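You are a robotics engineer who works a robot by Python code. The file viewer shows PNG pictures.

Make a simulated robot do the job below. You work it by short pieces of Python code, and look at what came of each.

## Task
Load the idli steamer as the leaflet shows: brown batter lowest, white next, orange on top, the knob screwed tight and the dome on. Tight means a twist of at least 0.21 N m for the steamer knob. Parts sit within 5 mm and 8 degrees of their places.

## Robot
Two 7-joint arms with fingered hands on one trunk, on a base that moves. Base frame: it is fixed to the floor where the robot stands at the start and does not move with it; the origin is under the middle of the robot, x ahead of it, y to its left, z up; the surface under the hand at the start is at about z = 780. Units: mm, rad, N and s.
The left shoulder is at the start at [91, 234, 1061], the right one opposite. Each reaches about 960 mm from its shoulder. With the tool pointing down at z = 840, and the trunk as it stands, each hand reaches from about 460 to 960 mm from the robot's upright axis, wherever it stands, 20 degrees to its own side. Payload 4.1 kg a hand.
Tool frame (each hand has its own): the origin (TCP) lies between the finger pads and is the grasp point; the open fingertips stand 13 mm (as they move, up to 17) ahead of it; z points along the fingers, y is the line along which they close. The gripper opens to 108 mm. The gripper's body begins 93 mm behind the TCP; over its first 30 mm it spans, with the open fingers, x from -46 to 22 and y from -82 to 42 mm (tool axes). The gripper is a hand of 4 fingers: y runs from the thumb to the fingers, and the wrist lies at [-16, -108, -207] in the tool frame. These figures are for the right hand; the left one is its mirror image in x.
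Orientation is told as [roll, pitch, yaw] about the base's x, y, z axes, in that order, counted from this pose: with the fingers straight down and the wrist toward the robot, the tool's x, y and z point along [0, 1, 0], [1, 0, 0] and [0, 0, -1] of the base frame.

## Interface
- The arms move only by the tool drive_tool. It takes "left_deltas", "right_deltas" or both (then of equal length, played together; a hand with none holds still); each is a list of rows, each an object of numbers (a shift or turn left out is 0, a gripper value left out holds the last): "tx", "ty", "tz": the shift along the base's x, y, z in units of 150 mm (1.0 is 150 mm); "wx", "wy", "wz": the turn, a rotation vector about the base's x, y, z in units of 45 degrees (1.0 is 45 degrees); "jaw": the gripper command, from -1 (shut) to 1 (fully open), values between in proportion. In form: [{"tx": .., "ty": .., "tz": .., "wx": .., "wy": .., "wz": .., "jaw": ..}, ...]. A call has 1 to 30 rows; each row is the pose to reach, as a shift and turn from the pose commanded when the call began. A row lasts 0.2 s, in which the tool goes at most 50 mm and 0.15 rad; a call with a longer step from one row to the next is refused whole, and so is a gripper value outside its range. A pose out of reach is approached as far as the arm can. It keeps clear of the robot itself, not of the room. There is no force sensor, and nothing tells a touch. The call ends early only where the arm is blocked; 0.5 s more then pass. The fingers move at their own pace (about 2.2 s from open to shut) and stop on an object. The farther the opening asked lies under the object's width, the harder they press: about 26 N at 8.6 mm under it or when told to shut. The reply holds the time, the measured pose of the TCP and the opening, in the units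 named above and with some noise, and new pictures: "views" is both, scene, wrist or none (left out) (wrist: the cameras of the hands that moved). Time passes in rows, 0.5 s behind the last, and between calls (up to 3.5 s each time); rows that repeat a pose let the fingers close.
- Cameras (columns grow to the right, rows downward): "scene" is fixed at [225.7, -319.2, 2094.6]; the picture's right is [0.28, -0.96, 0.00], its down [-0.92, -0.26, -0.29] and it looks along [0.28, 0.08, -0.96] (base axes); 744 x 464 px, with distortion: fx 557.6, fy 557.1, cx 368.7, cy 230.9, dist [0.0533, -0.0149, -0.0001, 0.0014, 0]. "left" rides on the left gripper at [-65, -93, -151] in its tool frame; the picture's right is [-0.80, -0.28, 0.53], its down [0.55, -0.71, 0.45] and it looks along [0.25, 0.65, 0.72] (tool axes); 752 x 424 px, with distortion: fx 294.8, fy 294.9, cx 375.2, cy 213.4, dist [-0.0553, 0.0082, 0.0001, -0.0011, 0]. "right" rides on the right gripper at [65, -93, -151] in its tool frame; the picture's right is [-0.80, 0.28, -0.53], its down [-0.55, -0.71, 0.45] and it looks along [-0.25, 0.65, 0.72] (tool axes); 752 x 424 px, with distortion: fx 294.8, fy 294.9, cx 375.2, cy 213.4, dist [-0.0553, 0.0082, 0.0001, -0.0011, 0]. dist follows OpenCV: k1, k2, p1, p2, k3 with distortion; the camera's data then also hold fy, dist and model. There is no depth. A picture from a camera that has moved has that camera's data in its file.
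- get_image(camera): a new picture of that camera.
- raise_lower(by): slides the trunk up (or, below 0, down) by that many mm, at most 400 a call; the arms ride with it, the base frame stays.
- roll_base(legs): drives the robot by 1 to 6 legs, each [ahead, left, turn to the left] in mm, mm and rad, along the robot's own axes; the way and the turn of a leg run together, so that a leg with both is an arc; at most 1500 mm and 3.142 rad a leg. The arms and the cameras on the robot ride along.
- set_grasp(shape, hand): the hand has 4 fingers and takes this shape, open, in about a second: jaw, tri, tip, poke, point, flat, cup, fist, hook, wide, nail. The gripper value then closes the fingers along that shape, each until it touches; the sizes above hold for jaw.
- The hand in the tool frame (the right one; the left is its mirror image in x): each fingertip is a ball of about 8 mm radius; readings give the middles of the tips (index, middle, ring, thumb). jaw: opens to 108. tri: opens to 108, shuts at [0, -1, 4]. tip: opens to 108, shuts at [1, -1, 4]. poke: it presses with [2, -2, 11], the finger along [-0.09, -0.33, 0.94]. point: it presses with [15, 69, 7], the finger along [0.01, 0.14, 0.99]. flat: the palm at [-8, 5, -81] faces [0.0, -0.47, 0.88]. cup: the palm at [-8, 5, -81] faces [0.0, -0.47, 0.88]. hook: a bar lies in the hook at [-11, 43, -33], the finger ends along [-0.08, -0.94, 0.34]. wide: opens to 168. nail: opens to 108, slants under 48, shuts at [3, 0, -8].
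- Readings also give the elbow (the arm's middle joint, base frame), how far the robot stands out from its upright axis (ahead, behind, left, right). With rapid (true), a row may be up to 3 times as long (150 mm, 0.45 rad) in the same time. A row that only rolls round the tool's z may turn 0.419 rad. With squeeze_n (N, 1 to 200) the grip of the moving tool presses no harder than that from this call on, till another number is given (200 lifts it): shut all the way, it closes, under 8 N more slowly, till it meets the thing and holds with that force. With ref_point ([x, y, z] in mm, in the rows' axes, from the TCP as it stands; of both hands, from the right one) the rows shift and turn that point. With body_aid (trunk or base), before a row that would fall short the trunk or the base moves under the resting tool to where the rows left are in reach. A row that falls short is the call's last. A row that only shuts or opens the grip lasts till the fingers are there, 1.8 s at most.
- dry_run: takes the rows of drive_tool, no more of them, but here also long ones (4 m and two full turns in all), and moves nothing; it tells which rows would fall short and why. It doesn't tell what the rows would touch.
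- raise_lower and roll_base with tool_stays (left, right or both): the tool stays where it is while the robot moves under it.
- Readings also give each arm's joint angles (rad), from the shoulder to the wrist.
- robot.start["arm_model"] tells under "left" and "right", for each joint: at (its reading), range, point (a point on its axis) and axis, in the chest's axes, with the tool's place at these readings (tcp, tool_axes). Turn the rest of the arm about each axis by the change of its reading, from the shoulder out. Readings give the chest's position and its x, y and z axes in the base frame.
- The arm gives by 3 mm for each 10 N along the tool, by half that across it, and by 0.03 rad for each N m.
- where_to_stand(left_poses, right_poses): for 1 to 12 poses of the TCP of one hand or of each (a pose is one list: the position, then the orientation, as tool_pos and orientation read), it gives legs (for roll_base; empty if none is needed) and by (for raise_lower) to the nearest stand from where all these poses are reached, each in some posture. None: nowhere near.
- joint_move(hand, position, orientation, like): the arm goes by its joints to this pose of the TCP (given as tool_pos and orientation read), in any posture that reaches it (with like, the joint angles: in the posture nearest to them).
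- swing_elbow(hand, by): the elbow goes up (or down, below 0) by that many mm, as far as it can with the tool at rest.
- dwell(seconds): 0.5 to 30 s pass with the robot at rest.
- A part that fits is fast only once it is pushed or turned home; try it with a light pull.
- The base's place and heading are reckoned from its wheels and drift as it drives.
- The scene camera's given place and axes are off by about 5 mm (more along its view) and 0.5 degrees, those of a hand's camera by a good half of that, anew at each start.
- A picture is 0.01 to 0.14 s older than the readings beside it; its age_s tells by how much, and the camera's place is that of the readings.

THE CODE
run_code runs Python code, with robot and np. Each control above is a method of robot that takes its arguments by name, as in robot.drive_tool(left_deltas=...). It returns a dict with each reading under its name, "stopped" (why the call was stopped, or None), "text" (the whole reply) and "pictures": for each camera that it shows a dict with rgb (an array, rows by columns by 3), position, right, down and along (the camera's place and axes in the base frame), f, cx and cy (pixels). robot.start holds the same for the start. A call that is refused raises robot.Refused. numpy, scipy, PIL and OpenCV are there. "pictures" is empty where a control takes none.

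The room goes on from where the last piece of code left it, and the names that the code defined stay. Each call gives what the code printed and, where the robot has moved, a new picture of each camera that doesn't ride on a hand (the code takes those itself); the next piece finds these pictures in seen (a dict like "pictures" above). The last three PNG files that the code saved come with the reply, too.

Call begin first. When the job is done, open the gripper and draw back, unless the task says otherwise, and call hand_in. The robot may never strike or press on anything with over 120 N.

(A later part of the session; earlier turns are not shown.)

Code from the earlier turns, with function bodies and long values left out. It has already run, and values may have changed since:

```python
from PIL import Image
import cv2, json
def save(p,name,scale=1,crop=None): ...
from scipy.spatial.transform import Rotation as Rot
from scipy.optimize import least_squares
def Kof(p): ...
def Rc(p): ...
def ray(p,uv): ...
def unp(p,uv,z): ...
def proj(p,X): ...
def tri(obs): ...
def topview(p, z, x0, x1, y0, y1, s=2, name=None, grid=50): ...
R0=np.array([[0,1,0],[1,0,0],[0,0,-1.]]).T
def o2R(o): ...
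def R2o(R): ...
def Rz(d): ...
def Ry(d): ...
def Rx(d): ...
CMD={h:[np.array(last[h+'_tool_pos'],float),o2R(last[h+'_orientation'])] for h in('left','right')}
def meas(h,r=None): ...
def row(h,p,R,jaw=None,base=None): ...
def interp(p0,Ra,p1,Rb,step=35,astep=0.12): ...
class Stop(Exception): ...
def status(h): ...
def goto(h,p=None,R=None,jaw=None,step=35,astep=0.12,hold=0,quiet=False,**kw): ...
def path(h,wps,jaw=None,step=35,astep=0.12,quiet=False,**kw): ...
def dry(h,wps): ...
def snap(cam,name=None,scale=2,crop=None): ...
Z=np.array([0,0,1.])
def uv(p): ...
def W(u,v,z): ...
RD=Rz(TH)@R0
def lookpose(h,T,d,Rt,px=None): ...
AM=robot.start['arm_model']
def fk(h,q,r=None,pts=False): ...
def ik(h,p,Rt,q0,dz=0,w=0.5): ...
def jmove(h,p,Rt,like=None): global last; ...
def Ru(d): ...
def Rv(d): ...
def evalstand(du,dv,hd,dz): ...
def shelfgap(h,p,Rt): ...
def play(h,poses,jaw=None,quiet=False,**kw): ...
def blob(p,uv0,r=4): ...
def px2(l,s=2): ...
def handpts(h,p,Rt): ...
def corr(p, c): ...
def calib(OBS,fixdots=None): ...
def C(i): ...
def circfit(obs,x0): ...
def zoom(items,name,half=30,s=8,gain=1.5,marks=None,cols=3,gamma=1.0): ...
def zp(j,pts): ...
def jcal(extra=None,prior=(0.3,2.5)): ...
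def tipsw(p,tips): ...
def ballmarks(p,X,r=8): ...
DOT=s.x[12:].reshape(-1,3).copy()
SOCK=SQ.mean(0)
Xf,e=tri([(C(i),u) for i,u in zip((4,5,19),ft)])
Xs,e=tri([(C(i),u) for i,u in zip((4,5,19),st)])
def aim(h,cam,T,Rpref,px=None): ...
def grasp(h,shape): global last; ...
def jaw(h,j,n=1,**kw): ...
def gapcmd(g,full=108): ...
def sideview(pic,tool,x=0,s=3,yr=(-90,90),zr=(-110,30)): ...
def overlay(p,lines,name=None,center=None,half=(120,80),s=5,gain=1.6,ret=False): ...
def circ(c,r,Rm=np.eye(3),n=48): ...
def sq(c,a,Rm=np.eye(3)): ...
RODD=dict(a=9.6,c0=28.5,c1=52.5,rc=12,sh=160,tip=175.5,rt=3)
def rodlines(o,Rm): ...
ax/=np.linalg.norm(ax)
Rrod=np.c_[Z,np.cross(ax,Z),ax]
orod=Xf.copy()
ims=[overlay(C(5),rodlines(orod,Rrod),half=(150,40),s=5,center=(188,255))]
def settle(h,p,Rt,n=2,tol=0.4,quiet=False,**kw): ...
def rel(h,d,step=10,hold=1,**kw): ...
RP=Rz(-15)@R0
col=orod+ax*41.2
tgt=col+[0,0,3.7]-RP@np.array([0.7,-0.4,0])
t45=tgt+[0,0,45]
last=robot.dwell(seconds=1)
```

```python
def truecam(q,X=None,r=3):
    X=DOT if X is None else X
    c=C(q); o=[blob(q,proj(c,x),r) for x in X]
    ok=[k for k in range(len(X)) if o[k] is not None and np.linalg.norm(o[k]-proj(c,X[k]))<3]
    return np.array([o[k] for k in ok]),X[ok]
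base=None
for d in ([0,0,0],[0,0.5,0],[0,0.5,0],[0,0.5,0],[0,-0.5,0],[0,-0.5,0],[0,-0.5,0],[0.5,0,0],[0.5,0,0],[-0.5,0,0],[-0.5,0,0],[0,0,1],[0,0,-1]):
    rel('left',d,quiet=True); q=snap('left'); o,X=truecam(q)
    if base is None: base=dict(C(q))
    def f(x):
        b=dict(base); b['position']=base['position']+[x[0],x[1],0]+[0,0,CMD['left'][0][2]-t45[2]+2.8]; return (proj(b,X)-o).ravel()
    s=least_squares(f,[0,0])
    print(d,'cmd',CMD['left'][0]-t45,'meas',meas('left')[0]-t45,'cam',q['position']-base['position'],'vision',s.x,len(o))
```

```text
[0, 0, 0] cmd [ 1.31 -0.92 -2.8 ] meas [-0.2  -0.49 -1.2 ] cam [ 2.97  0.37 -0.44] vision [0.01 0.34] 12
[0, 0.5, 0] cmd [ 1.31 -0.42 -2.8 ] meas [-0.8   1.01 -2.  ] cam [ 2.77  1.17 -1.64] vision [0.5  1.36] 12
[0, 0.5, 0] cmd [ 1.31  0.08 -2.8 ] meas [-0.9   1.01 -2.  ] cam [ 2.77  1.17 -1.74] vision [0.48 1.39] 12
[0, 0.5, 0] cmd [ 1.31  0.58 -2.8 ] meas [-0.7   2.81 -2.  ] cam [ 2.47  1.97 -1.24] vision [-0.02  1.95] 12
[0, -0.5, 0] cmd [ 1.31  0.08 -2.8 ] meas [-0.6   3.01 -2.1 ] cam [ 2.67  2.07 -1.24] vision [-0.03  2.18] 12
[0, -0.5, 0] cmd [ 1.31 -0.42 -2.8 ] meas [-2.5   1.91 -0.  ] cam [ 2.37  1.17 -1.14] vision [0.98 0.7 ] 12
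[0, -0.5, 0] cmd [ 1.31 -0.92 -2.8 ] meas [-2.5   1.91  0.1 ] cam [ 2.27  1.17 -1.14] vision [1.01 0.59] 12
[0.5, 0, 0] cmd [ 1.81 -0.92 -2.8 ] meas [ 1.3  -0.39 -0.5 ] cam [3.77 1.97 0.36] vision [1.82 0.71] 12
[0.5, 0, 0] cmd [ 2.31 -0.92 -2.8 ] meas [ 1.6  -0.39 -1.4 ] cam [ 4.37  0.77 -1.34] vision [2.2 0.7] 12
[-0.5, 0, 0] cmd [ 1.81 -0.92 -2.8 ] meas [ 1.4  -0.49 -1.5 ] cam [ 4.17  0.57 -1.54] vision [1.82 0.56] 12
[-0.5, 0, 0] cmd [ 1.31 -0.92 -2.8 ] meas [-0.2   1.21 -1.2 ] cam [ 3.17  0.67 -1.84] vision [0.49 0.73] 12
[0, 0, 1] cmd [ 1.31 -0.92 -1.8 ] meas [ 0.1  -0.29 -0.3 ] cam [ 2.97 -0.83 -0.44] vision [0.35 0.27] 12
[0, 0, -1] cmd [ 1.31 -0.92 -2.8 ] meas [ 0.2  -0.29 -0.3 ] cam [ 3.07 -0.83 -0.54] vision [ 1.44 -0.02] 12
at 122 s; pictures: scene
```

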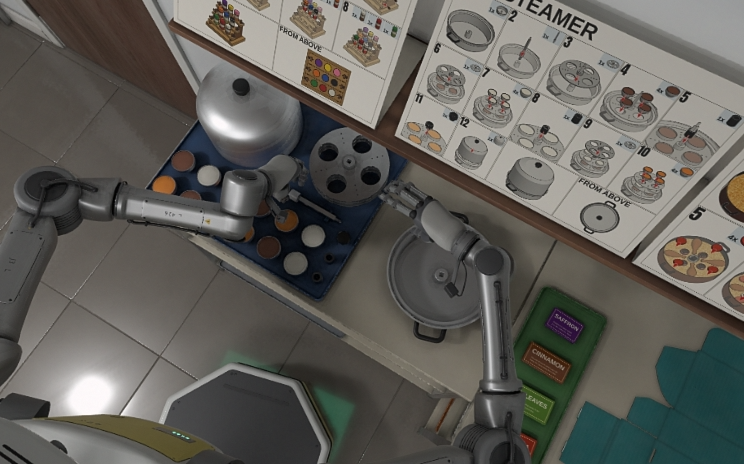

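```python
CMD['left'][0]=CMD['left'][0]+[-1.9,1.5,1.7]
goto('left',tgt+[0,0,18],RP,step=10,hold=1)
q1=snap('right'); 
goto('left',tgt+[0,0,0.5],RP,step=5,hold=1)
q2=snap('right'); q3=snap('left')
zoom([(q1,proj(C(q1),col)),(q2,proj(C(q2),col)),(q3,proj(C(q3),col))],'a.png',60,4,1.8)
print(last['left_fingertips'])
```

```text
left t=123 pos [637.  -18.3 818.3] err [ 1.3  -0.99 -0.  ] rot err deg [-0.03 -0.11 -0.13] gap 33.8 stopped None
left t=124 pos [634.9 -17.5 800.8] err [-0.8  -0.19 -0.  ] rot err deg [-0.03 -0.11 -0.13] gap 33.8 stopped None
[[-8.3, 24.8, 3.6], [8.8, 24.5, 4.1], [26.8, -7.4, -59.9], [1.4, -24.7, 2.5]]
at 124 s; pictures: scene, a.png
```

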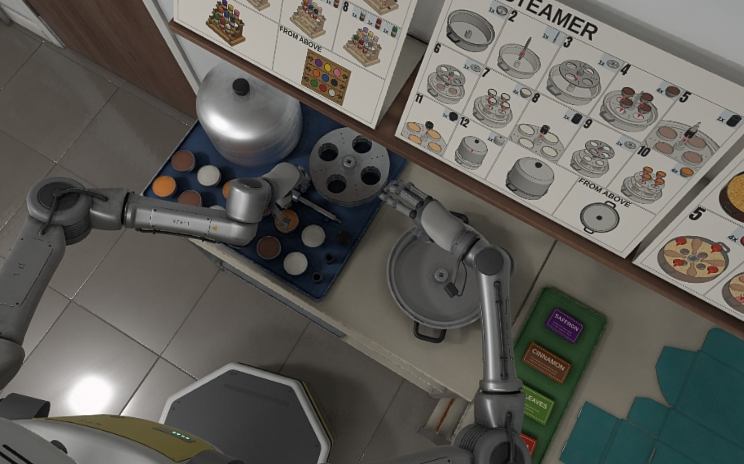

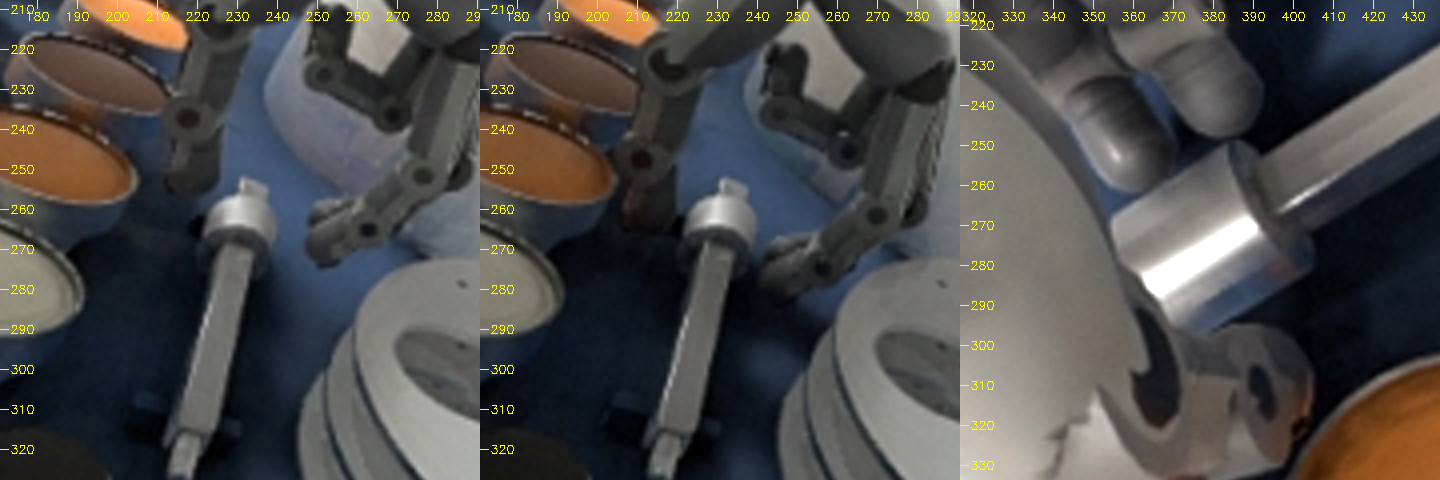

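```python
rel('left',[0,0.7,0],quiet=True)
jaw('left',-1,3,squeeze_n=22)
q1=snap('left')
rel('left',[0,0,15],step=5); print(last['left_fingertips'])
q2=snap('right'); q3=snap('left')
zoom([(q1,(400,250)),(q3,(400,250)),(q2,proj(C(q2),col-ax*-40))],'a.png',80,3,1.8)
```

```text
left jaw -1 gap 19.8 [[-10.5, 15.8, 3.7], [10.4, 15.5, 3.7], [26.1, -6.0, -68.6], [0.5, -18.1, 2.7]]
left t=128 pos [637.5 -17.9 815.2] err [ 1.8  -1.29 -0.6 ] rot err deg [ 0.03 -0.13 -0.13] gap 18.8 stopped None
[[-10.5, 15.8, 3.7], [10.4, 15.5, 3.7], [27.1, -5.4, -70.8], [0.3, -17.5, 3.4]]
at 128 s; pictures: scene, a.png
```

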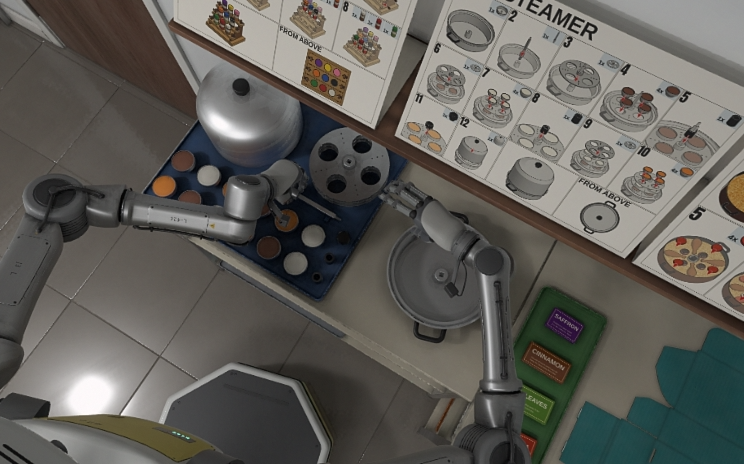

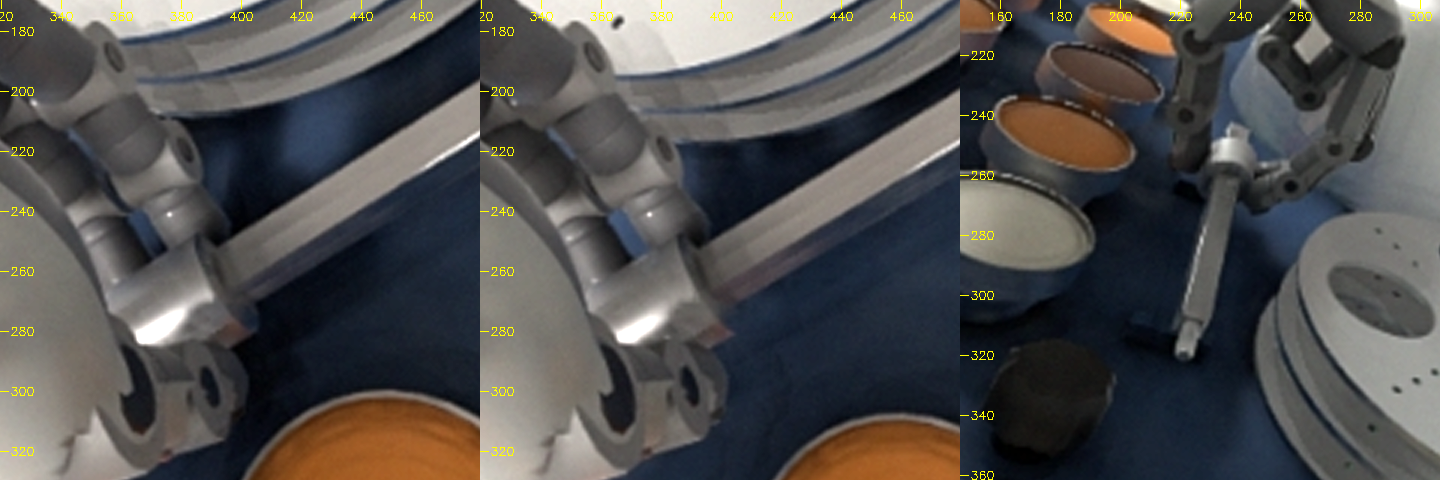

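```python
rel('left',[0,0,100],step=15)
def armspheres(h,q):
    a,b,P=fk(h,q,pts=True)
    _,_,P2=fk(h,np.array(q),pts=True)
    # forearm end: on the axis of joint 5, nearest to the wrist point
    m=AM[h]; T=np.eye(3)
    for i in range(4): T=T@Rot.from_rotvec(np.array(m['axis'][i])/np.linalg.norm(m['axis'][i])*(q[i]-m['at'][i])).as_matrix()
    a5=np.array(last['chest axes']).T@T@np.array(m['axis'][4]); fe=P[4]+a5*((P[5]-P[4])@a5)
    return dict(elbow=uv(P[3]),fore=uv(P[4]),foreend=uv(fe),wrist=uv(P[5]))
RLh=Ru(-90)@RD; RRh=Ru(90)@RD
pH=W(590,-80,985)
print(dry('left',[(W(580,100,985),RP),(pH,RLh)]))
s,e=ik('left',pH,RLh,np.array(last['left_joint angles'])); print(s,e,armspheres('left',s))
pR=pH+[0,0,94]
print(dry('right',[(W(600,-250,1050),CMD['right'][1]),(pR+W(0,-130,0),RRh),(pR,RRh),(SOCK+[0,0,200],Rz(15.6)@RRh),(SOCK+[0,0,106],Rz(15.6)@RRh)]))
s,e=ik('right',pR,RRh,np.array(last['right_joint angles'])); print(s,e,armspheres('right',s))
s,e=ik('right',SOCK+[0,0,106],Rz(15.6)@RRh,s); print(s,e,armspheres('right',s))
print(last['right_joint angles'],armspheres('right',last['right_joint angles']))
```

```text
left t=130 pos [635.7 -17.1 916.4] err [-0.   -0.49  0.6 ] rot err deg [ 0.03 -0.13 -0.01] gap 18.4 stopped None
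every row is in reach
left fingertips at the last pose, as now bent (base frame): [[566.0, -232.0, 995.0], [566.0, -232.0, 976.0], [564.0, -154.0, 958.0], [533.0, -222.0, 985.0]]
[ 0.68  0.17 -0.89  1.6   0.79 -0.25  1.44] 0.0019055725963284225 {'elbow': array([210.42, 329.62, 919.72]), 'fore': array([293.55, 257.18, 921.65]), 'foreend': array([430.15,  87.99, 977.27]), 'wrist': array([481.76, 126.88, 968.79])}
every row is in reach
right fingertips at the last pose, as now bent (base frame): [[596.0, -406.0, 930.0], [597.0, -406.0, 911.0], [598.0, -410.0, 893.0], [475.0, -410.0, 914.0]]
[ 0.36  1.36 -0.46  2.1   2.85  0.04  0.08] 0.004518283862510356 {'elbow': array([ 264.6 , -537.84, 1135.46]), 'fore': array([ 349.91, -468.55, 1128.59]), 'foreend': array([ 477.45, -283.68, 1127.78]), 'wrist': array([ 481.73, -286.91, 1062.81])}
[ 0.27  1.1  -0.31  1.18  2.83 -1.1  -0.21] 0.0047086970123590135 {'elbow': array([ 260.85, -504.53, 1041.25]), 'fore': array([ 364.81, -522.61, 1009.76]), 'foreend': array([ 584.39, -499.21,  968.71]), 'wrist': array([ 571.94, -494.38,  904.9 ])}
[0.499, 1.114, -0.384, 1.562, 2.449, -0.857, -1.216] {'elbow': array([ 314.5 , -482.69, 1072.44]), 'fore': array([ 420.19, -451.8 , 1073.17]), 'foreend': array([ 609.89, -334.37, 1099.12]), 'wrist': array([ 626.73, -347.99, 1037.63])}
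at 130 s; pictures: scene
```

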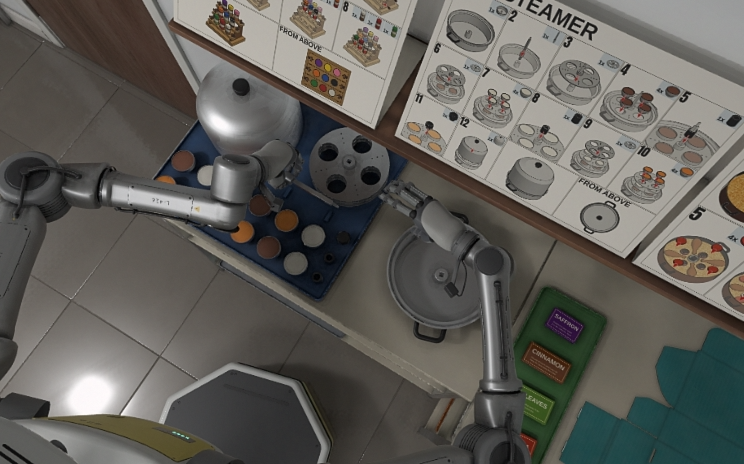

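```python
YH=15.6
RLh=Rz(YH)@Ru(-90)@RD; RRh=Rz(YH)@Ru(90)@RD
pH=W(570,-70,985); pR=pH+[0,0,94]
pRo=pR-RRh[:,2]*120+[0,0,-20]
print(dry('right',[(pRo,RRh),(pR,RRh)])[:200]); print(dry('left',[(W(570,100,985),RP),(pH,RLh)])[:200])
goto('right',pRo,RRh,hold=1); print(last['right_joint angles'],armspheres('right',last['right_joint angles']))
goto('left',W(570,100,985),RP,step=25)
goto('left',pH,RLh,step=20,astep=0.08,hold=2); print(last['left_joint angles'],armspheres('left',last['left_joint angles']),last['left_fingertips'])
q2=snap('right','a.png'); q3=snap('left','b.png')
```

```text
every row is in reach
right fingertips at the last pose, as now bent (base frame): [[596.0, -203.0, 1088.0], [597.0, -203.0, 1069.0], [597.0, -207.0, 1051.0], [474.0, -208.0, 1072.0]]
every row is in reach
left fingertips at the last pose, as now bent (base frame): [[551.0, -213.0, 995.0], [551.0, -213.0, 976.0], [528.0, -138.0, 958.0], [517.0, -213.0, 985.0]]
right t=133 pos [ 537.8 -330.4 1058.8] err [ 0.03 -1.81 -0.2 ] rot err deg [0.13 0.   0.08] gap 108.0 stopped None
[0.141, 1.124, 0.017, 1.758, 2.491, -0.771, 0.325] {'elbow': array([ 228.02, -525.22, 1043.56]), 'fore': array([ 335.57, -504.56, 1055.05]), 'foreend': array([ 531.94, -408.07, 1105.79]), 'wrist': array([ 551.56, -415.54, 1044.06])}
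left t=134 pos [577.9 -44.6 985.6] err [ 0.86 -0.71  0.6 ] rot err deg [-0.   -0.24 -0.01] gap 18.5 stopped None
left t=139 pos [ 535.9 -209.3  985. ] err [ 0.85 -0.68  0.  ] rot err deg [-0.07  0.11  0.02] gap 17.4 stopped None
[0.445, 0.037, -0.846, 1.681, -0.073, -0.363, 1.995] {'elbow': array([139.72, 277.2 , 863.31]), 'fore': array([223.83, 206.17, 869.88]), 'foreend': array([370.69,  52.87, 942.73]), 'wrist': array([406.66, 100.1 , 969.62])} [[-9.0, 16.2, 3.6], [8.8, 15.2, 3.8], [27.1, -5.4, -70.8], [0.3, -17.5, 3.4]]
at 139 s; pictures: scene, a.png, b.png
```

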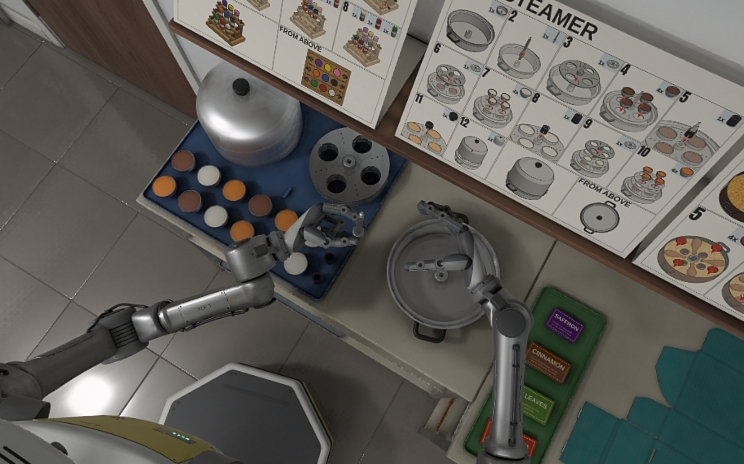

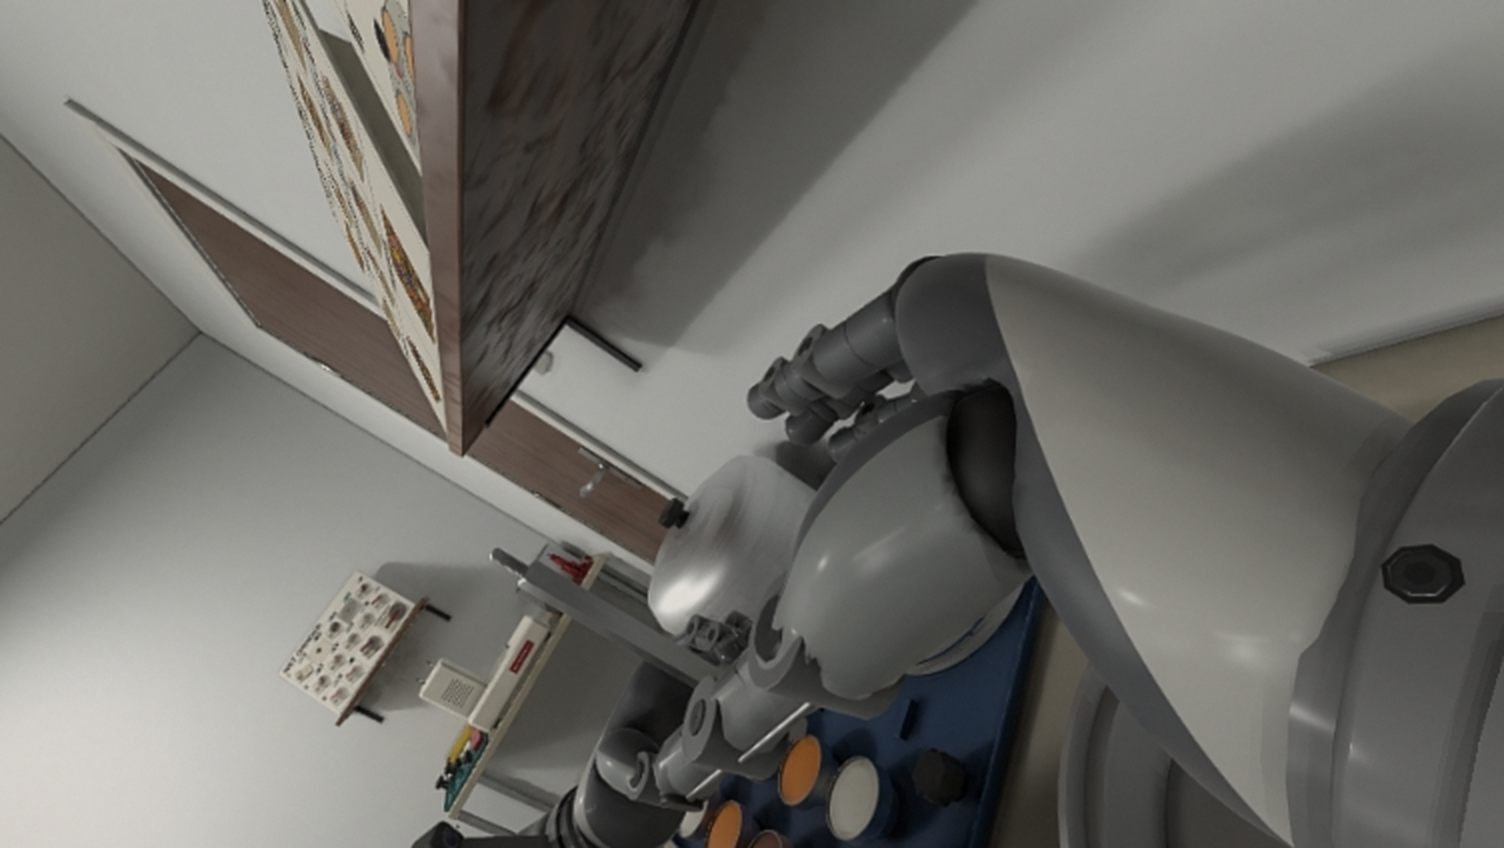

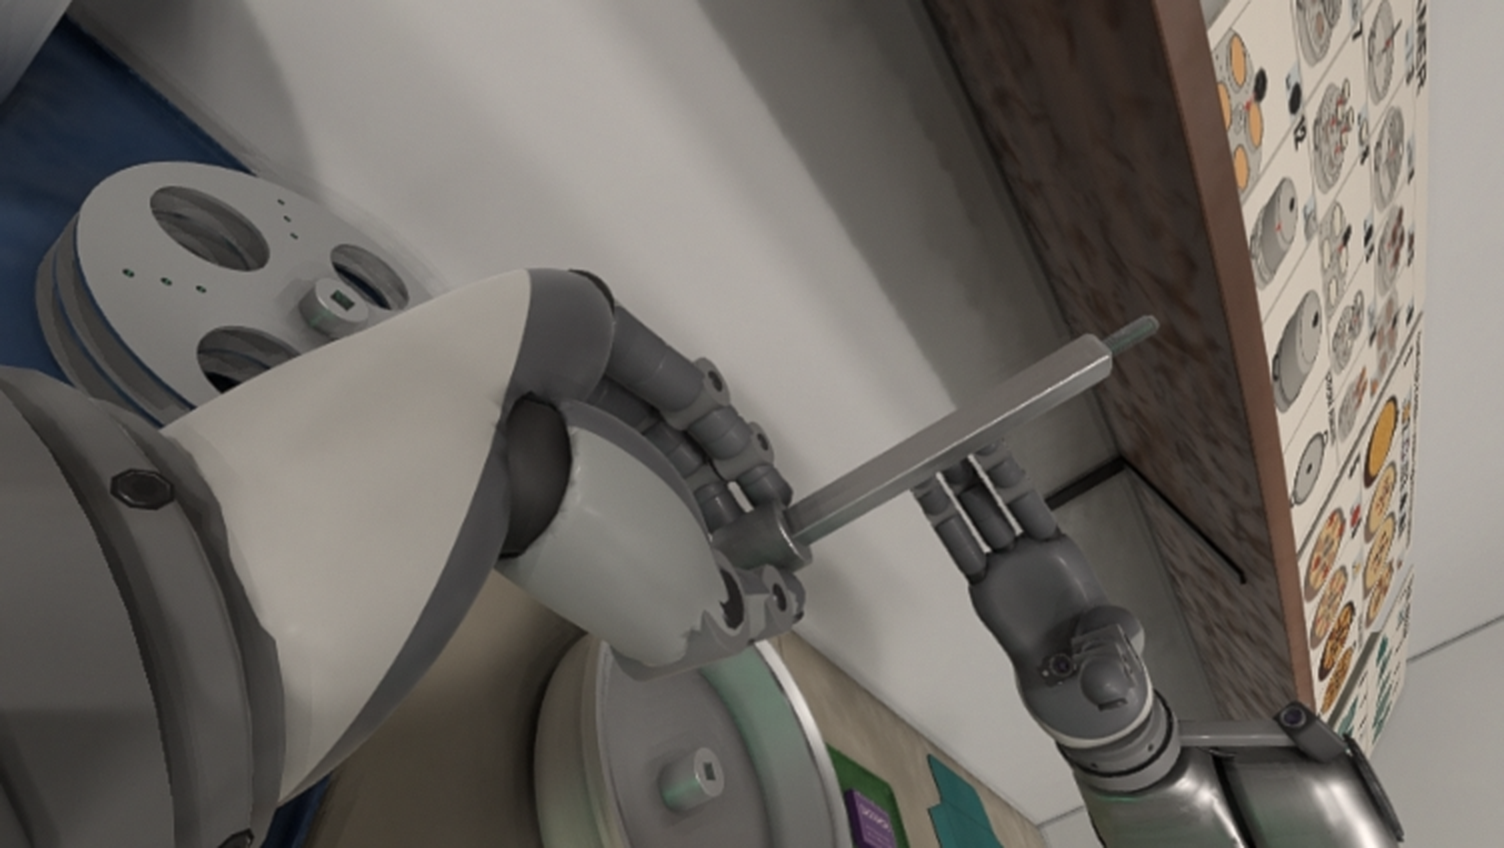

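```python
def Cc(q):
    # picture with the camera's place taken from the commanded pose blended with the reading
    return C(q)
cL=pH+RLh@np.array([0,-1,3.5]); Rr=Rz(1.3); o=cL-Z*41.2
a=overlay(C(q3),rodlines(o,Rr),half=(130,80),s=5,gain=1.3,center=(470,225))
b=overlay(C(q2),rodlines(o,Rr),half=(130,70),s=5,gain=1.5,center=(320,330))
Image.fromarray(a).save('a.png'); Image.fromarray(b).save('b.png'); QA,QB=q3,q2
```

```text
at 139 s; pictures: a.png, b.png
```

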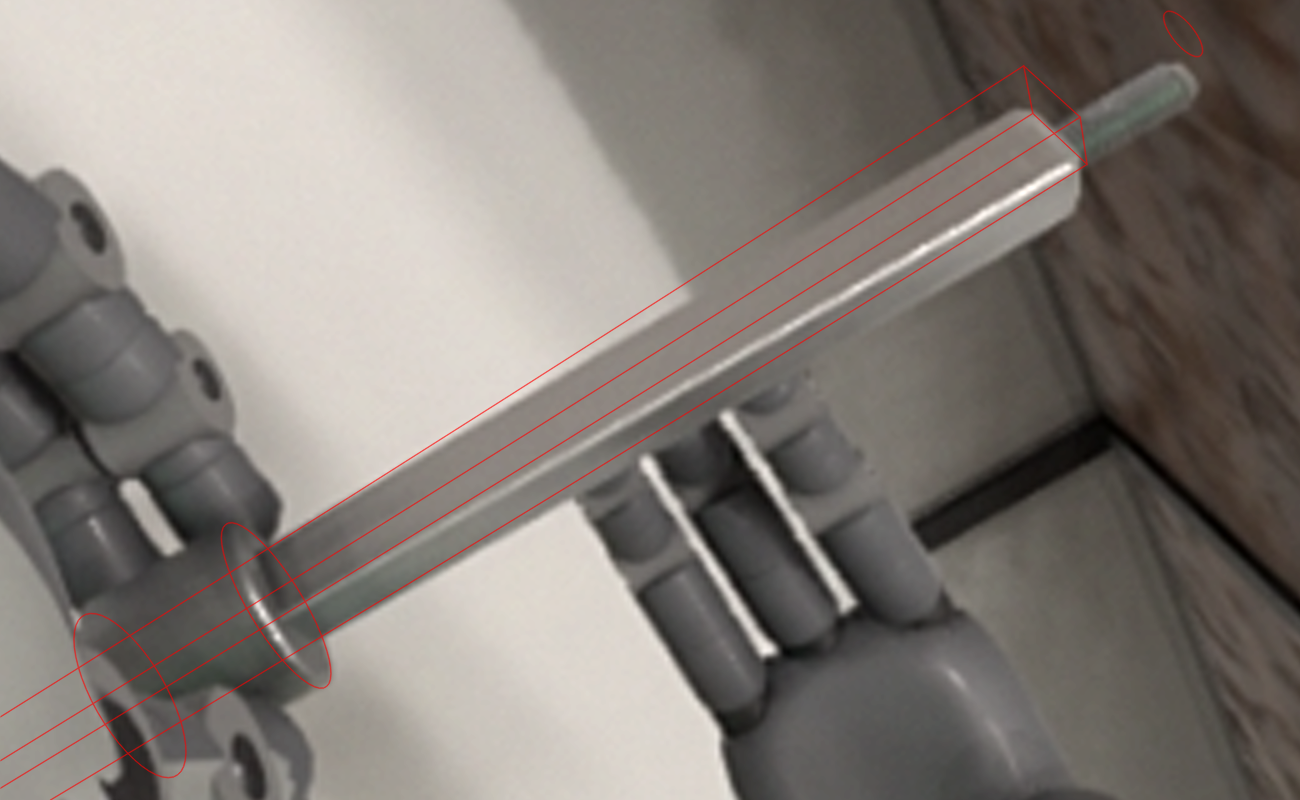

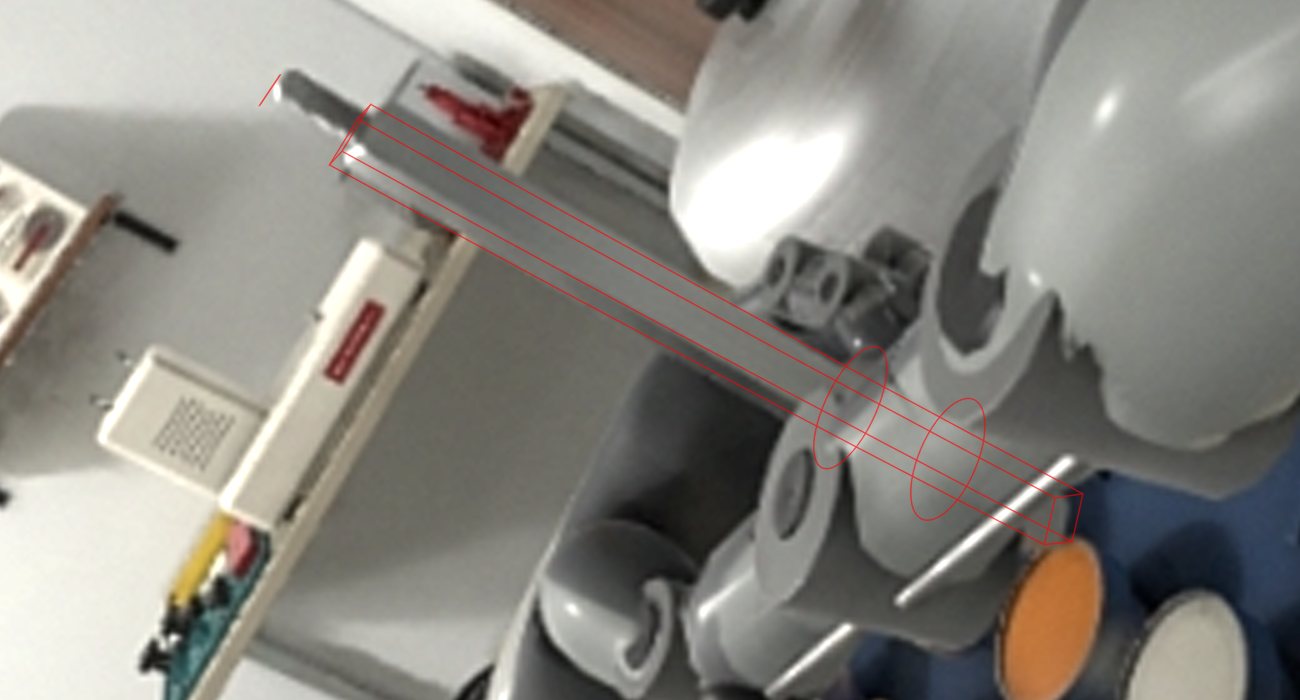

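```python
def ov2px(pts,center,half,s): 
    x0,y0=int(center[0]-half[0]),int(center[1]-half[1]); return (np.array(pts,float)-(s-1)/2)/s+[x0,y0]
def fitrod(o,Rm,ptobs,edgeobs,wprior=0.05):
    def pose(x): return o+x[:3],Rot.from_rotvec(x[3:6]).as_matrix()@Rm
    def f(x):
        oo,RR=pose(x); r=[]
        for p,loc,u in ptobs: r+=list(proj(p,oo+RR@np.array(loc,float))-u)
        for p,cxy,u in edgeobs:
            A=oo+RR@np.array([cxy[0],cxy[1],0.]); B=A+RR[:,2]*100
            n=np.cross(A-p['position'],B-p['position']); n/=np.linalg.norm(n)
            r.append(295*(ray(p,u)[0]@n))
        return np.r_[r,x[:3]*wprior,x[3:]*wprior*50]
    s=least_squares(f,np.zeros(6),x_scale=[1,1,1,.01,.01,.01]); print('res',s.fun[:-6].round(1)); return pose(s.x)
A=lambda *p: ov2px(p,(470,225),(130,80),5); B=lambda *p: ov2px(p,(320,330),(130,70),5)
h=4.5
# corners in rod axes (x ahead, y left): left camera sees (+,+) | (-,+) | (-,-)
edges=[(C(QA),(h,h),u) for u in A((1010,112),(690,297),(300,530))]+[(C(QA),(-h,h),u) for u in A((1060,172),(760,342),(330,595))]+[(C(QA),(-h,-h),u) for u in A((1072,213),(572,495),(335,630))]
edges+=[(C(QB),(h,-h),u) for u in B((385,112),(700,285))]+[(C(QB),(-h,h),u) for u in B((420,208),(780,412))]
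pts=[(C(QA),(0,0,175.5),A((1184,78))[0]),(C(QB),(0,0,175.5),B((283,83))[0]),(C(QA),(0,0,53),A((274,604))[0])]
o1,R1=fitrod(o,Rr,pts,edges); print(o1,o1-o,Rot.from_matrix(R1).as_euler('xyz',degrees=True))
a=overlay(C(QA),rodlines(o1,R1),half=(130,80),s=5,gain=1.3,center=(470,225)); b=overlay(C(QB),rodlines(o1,R1),half=(130,70),s=5,gain=1.5,center=(320,330))
Image.fromarray(np.vstack([a,b])).save('a.png')
```

```text
res [ 0.  -0.1 -1.   0.3 -0.4  0.6 -0.7 -1.4 -0.6  0.5 -0.2  0.9  1.   0.3  0.5 -1.1  0.5 -0.1 -0.4]
[ 533.57 -208.03  943.44] [-0.56  4.11 -0.36] [ 3.56 -0.19  2.45]
at 139 s; pictures: a.png
```

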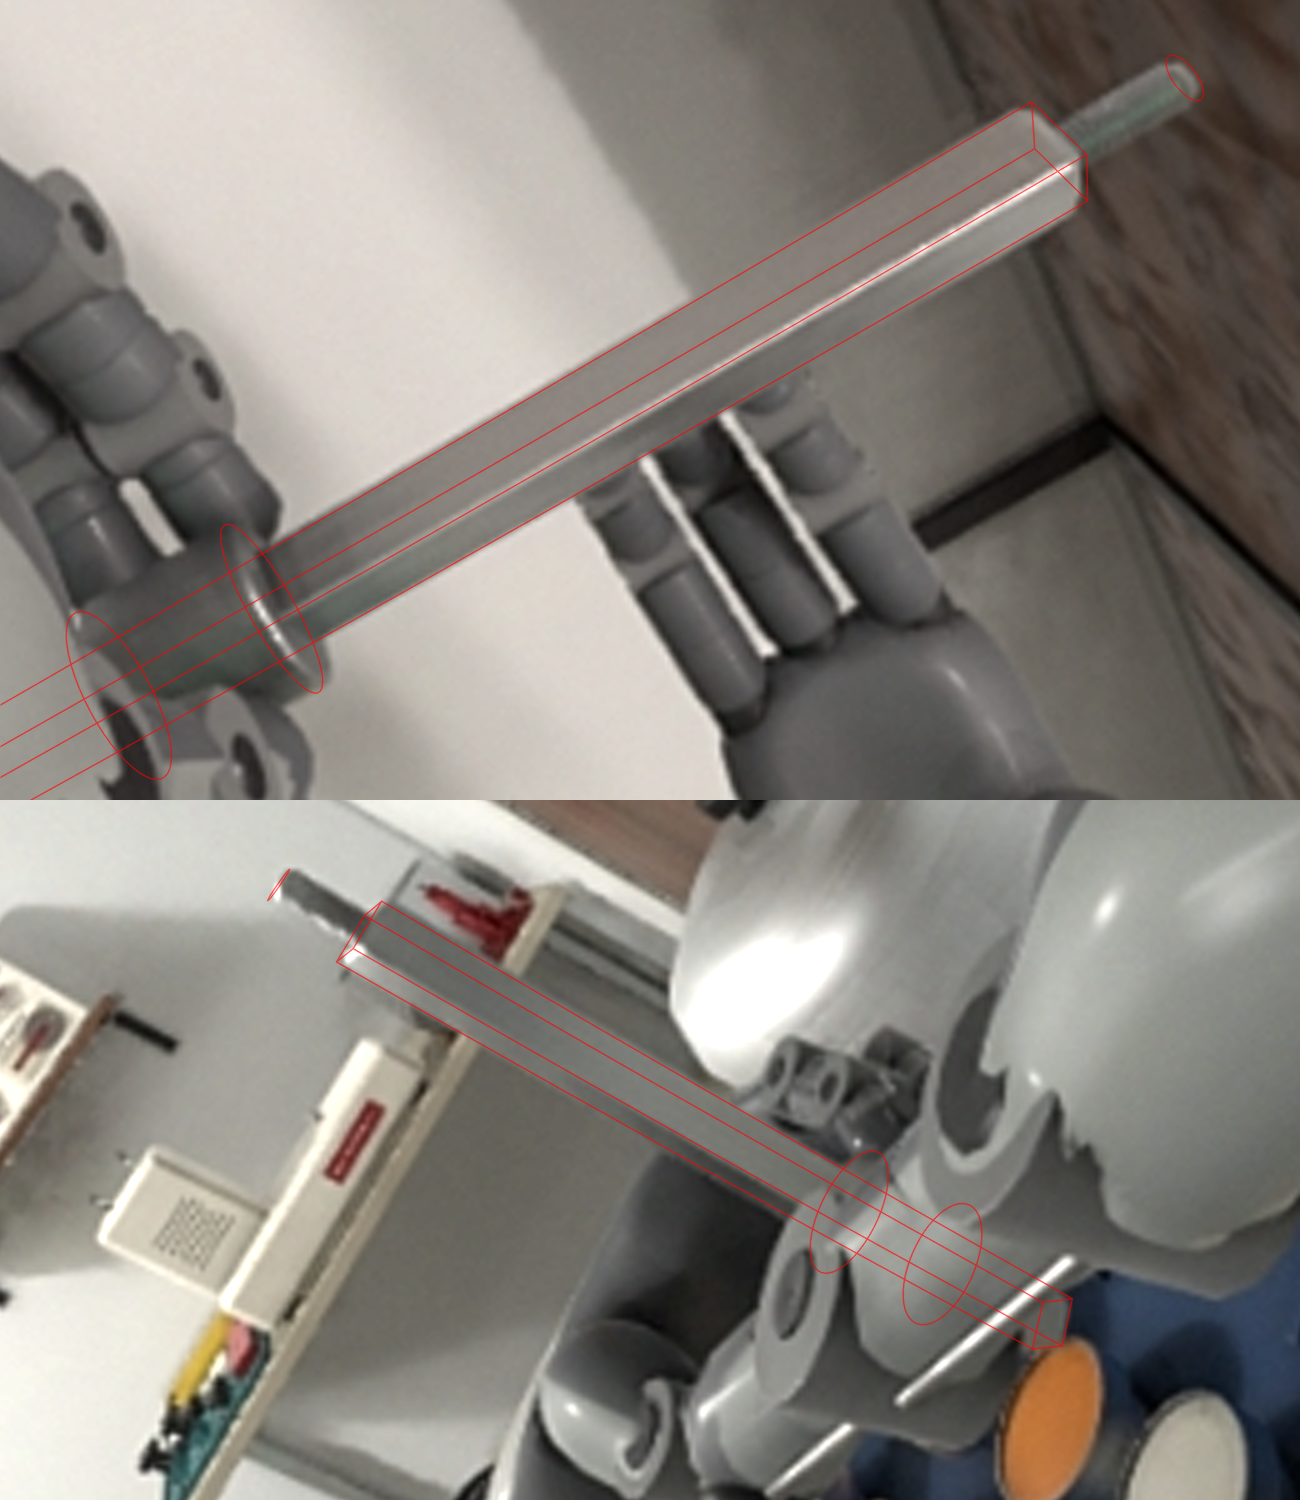

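```python
grasp('right','tri'); jaw('right',gapcmd(40),2)
RG=R1@Rz(-1.3)@RRh
pG=o1+R1[:,2]*135-RG@np.array([0,-0.5,3.3])
goto('right',pG-RG[:,2]*50,RG,step=20,quiet=True)
goto('right',pG,RG,step=10,hold=1)
jaw('right',gapcmd(20),2)
q2=snap('right'); q3=snap('left')
X=o1+R1[:,2]*135
zoom([(q2,proj(C(q2),X)),(q3,proj(C(q3),X))],'a.png',80,4,1.5,marks=[proj(C(q2),[X]),proj(C(q3),[X])])
```

```text
right jaw -0.26 gap 39.0 [[9.1, 27.2, 4.7], [-10.3, 26.7, 4.0], [-26.7, -8.0, -59.5], [-2.4, -28.2, 3.4]]
right t=146 pos [ 533.6 -221.7 1077.5] err [-0.51 -2.01 -0.48] rot err deg [0.24 0.03 0.01] gap 39.1 stopped None
right jaw -0.63 gap 19.1 [[8.2, 16.9, 4.8], [-9.1, 17.0, 3.7], [-27.7, -8.3, -59.4], [-1.1, -17.9, 2.6]]
at 147 s; pictures: scene, a.png
```

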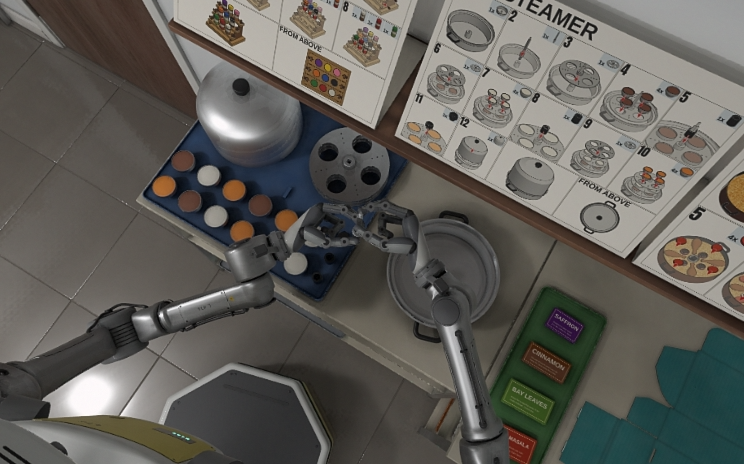

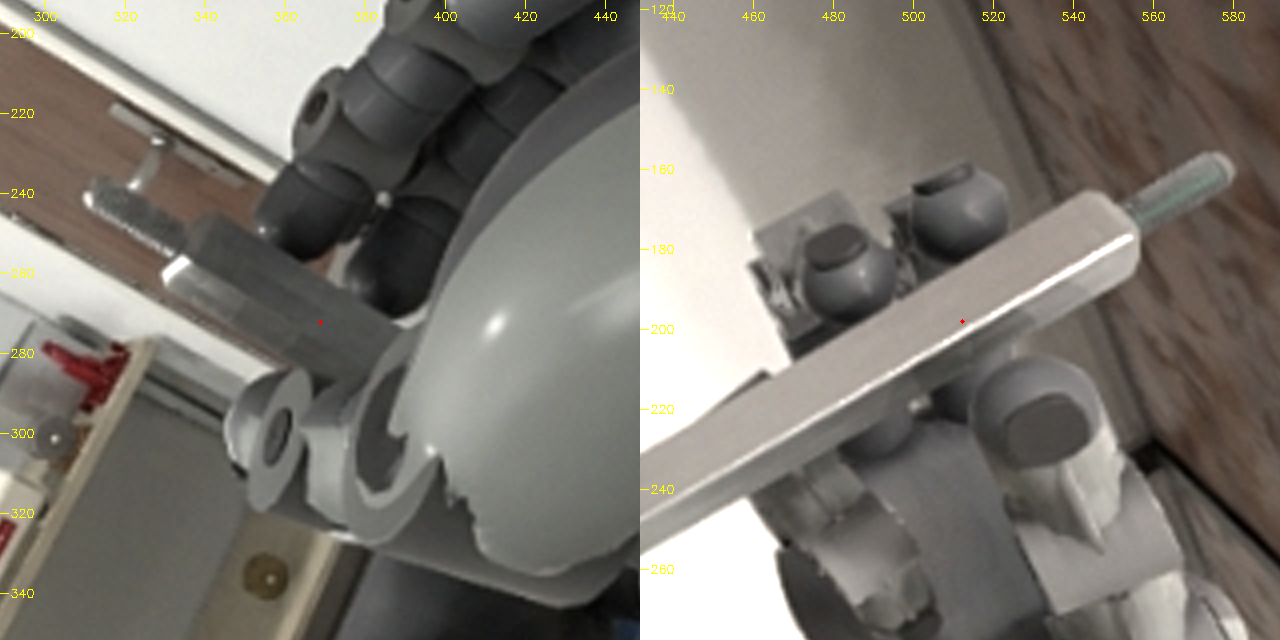

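```python
def balls(p,tool,tips,r=8):
    t,Rt=tool; out=[]
    for x in np.array(tips)@Rt.T+t:
        d=x-p['position']; d/=np.linalg.norm(d); a=np.cross(d,[0.3,0.5,0.8]); a/=np.linalg.norm(a); b=np.cross(d,a)
        out.append(circ(x,r,np.c_[a,b,d]))
    return out
tips=[last['right_fingertips'][k] for k in (0,1,3)]
ims=[overlay(C(q),rodlines(o1,R1)+balls(C(q),meas('right'),tips),half=(70,60),s=5,gain=1.4,center=proj(C(q),X)) for q in (q2,q3)]
Image.fromarray(np.hstack(ims)).save('a.png')
print(meas('right')[1].T@(X-meas('right')[0]))
```

```text
[0.43 0.1  5.32]
at 147 s; pictures: a.png
```

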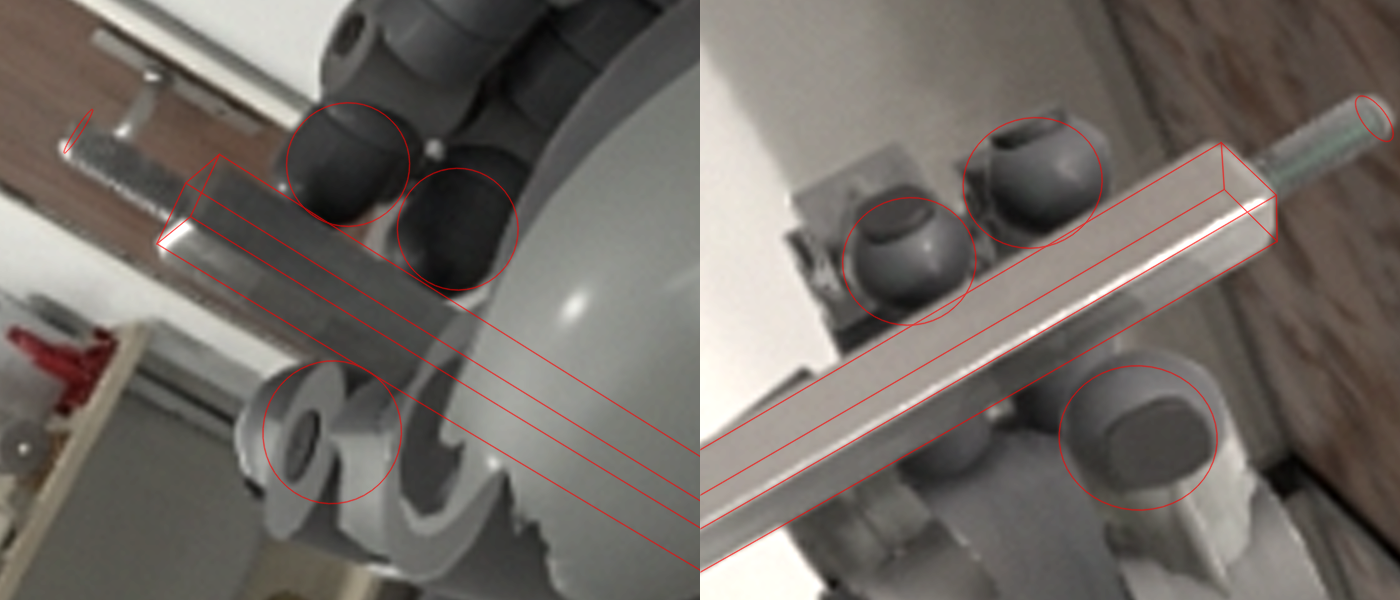

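```python
rel('right',RG[:,2]*1.5,quiet=True)
jaw('right',-1,3,squeeze_n=22)
qa=snap('left')
jaw('left',gapcmd(50),2)
qb=snap('left'); qc=snap('right')
zoom([(qa,(480,220)),(qb,(480,220)),(qc,(370,270))],'a.png',120,2,1.4)
print(last['right_fingertips'],last['right_finger_gap'])
```

```text
right jaw -1 gap 2.5 [[9.9, 9.2, 5.5], [-9.1, 9.4, 2.6], [-27.1, -8.5, -65.4], [0.3, -11.2, 3.4]]
left jaw -0.07 gap 49.4 [[-10.6, 31.9, 3.8], [9.4, 31.1, 4.2], [27.2, -6.6, -59.5], [2.8, -33.3, 2.6]]
[[9.9, 9.2, 5.5], [-9.1, 10.4, 4.7], [-26.8, -5.5, -71.5], [0.3, -11.2, 3.4]] 1.9
at 152 s; pictures: scene, a.png
```

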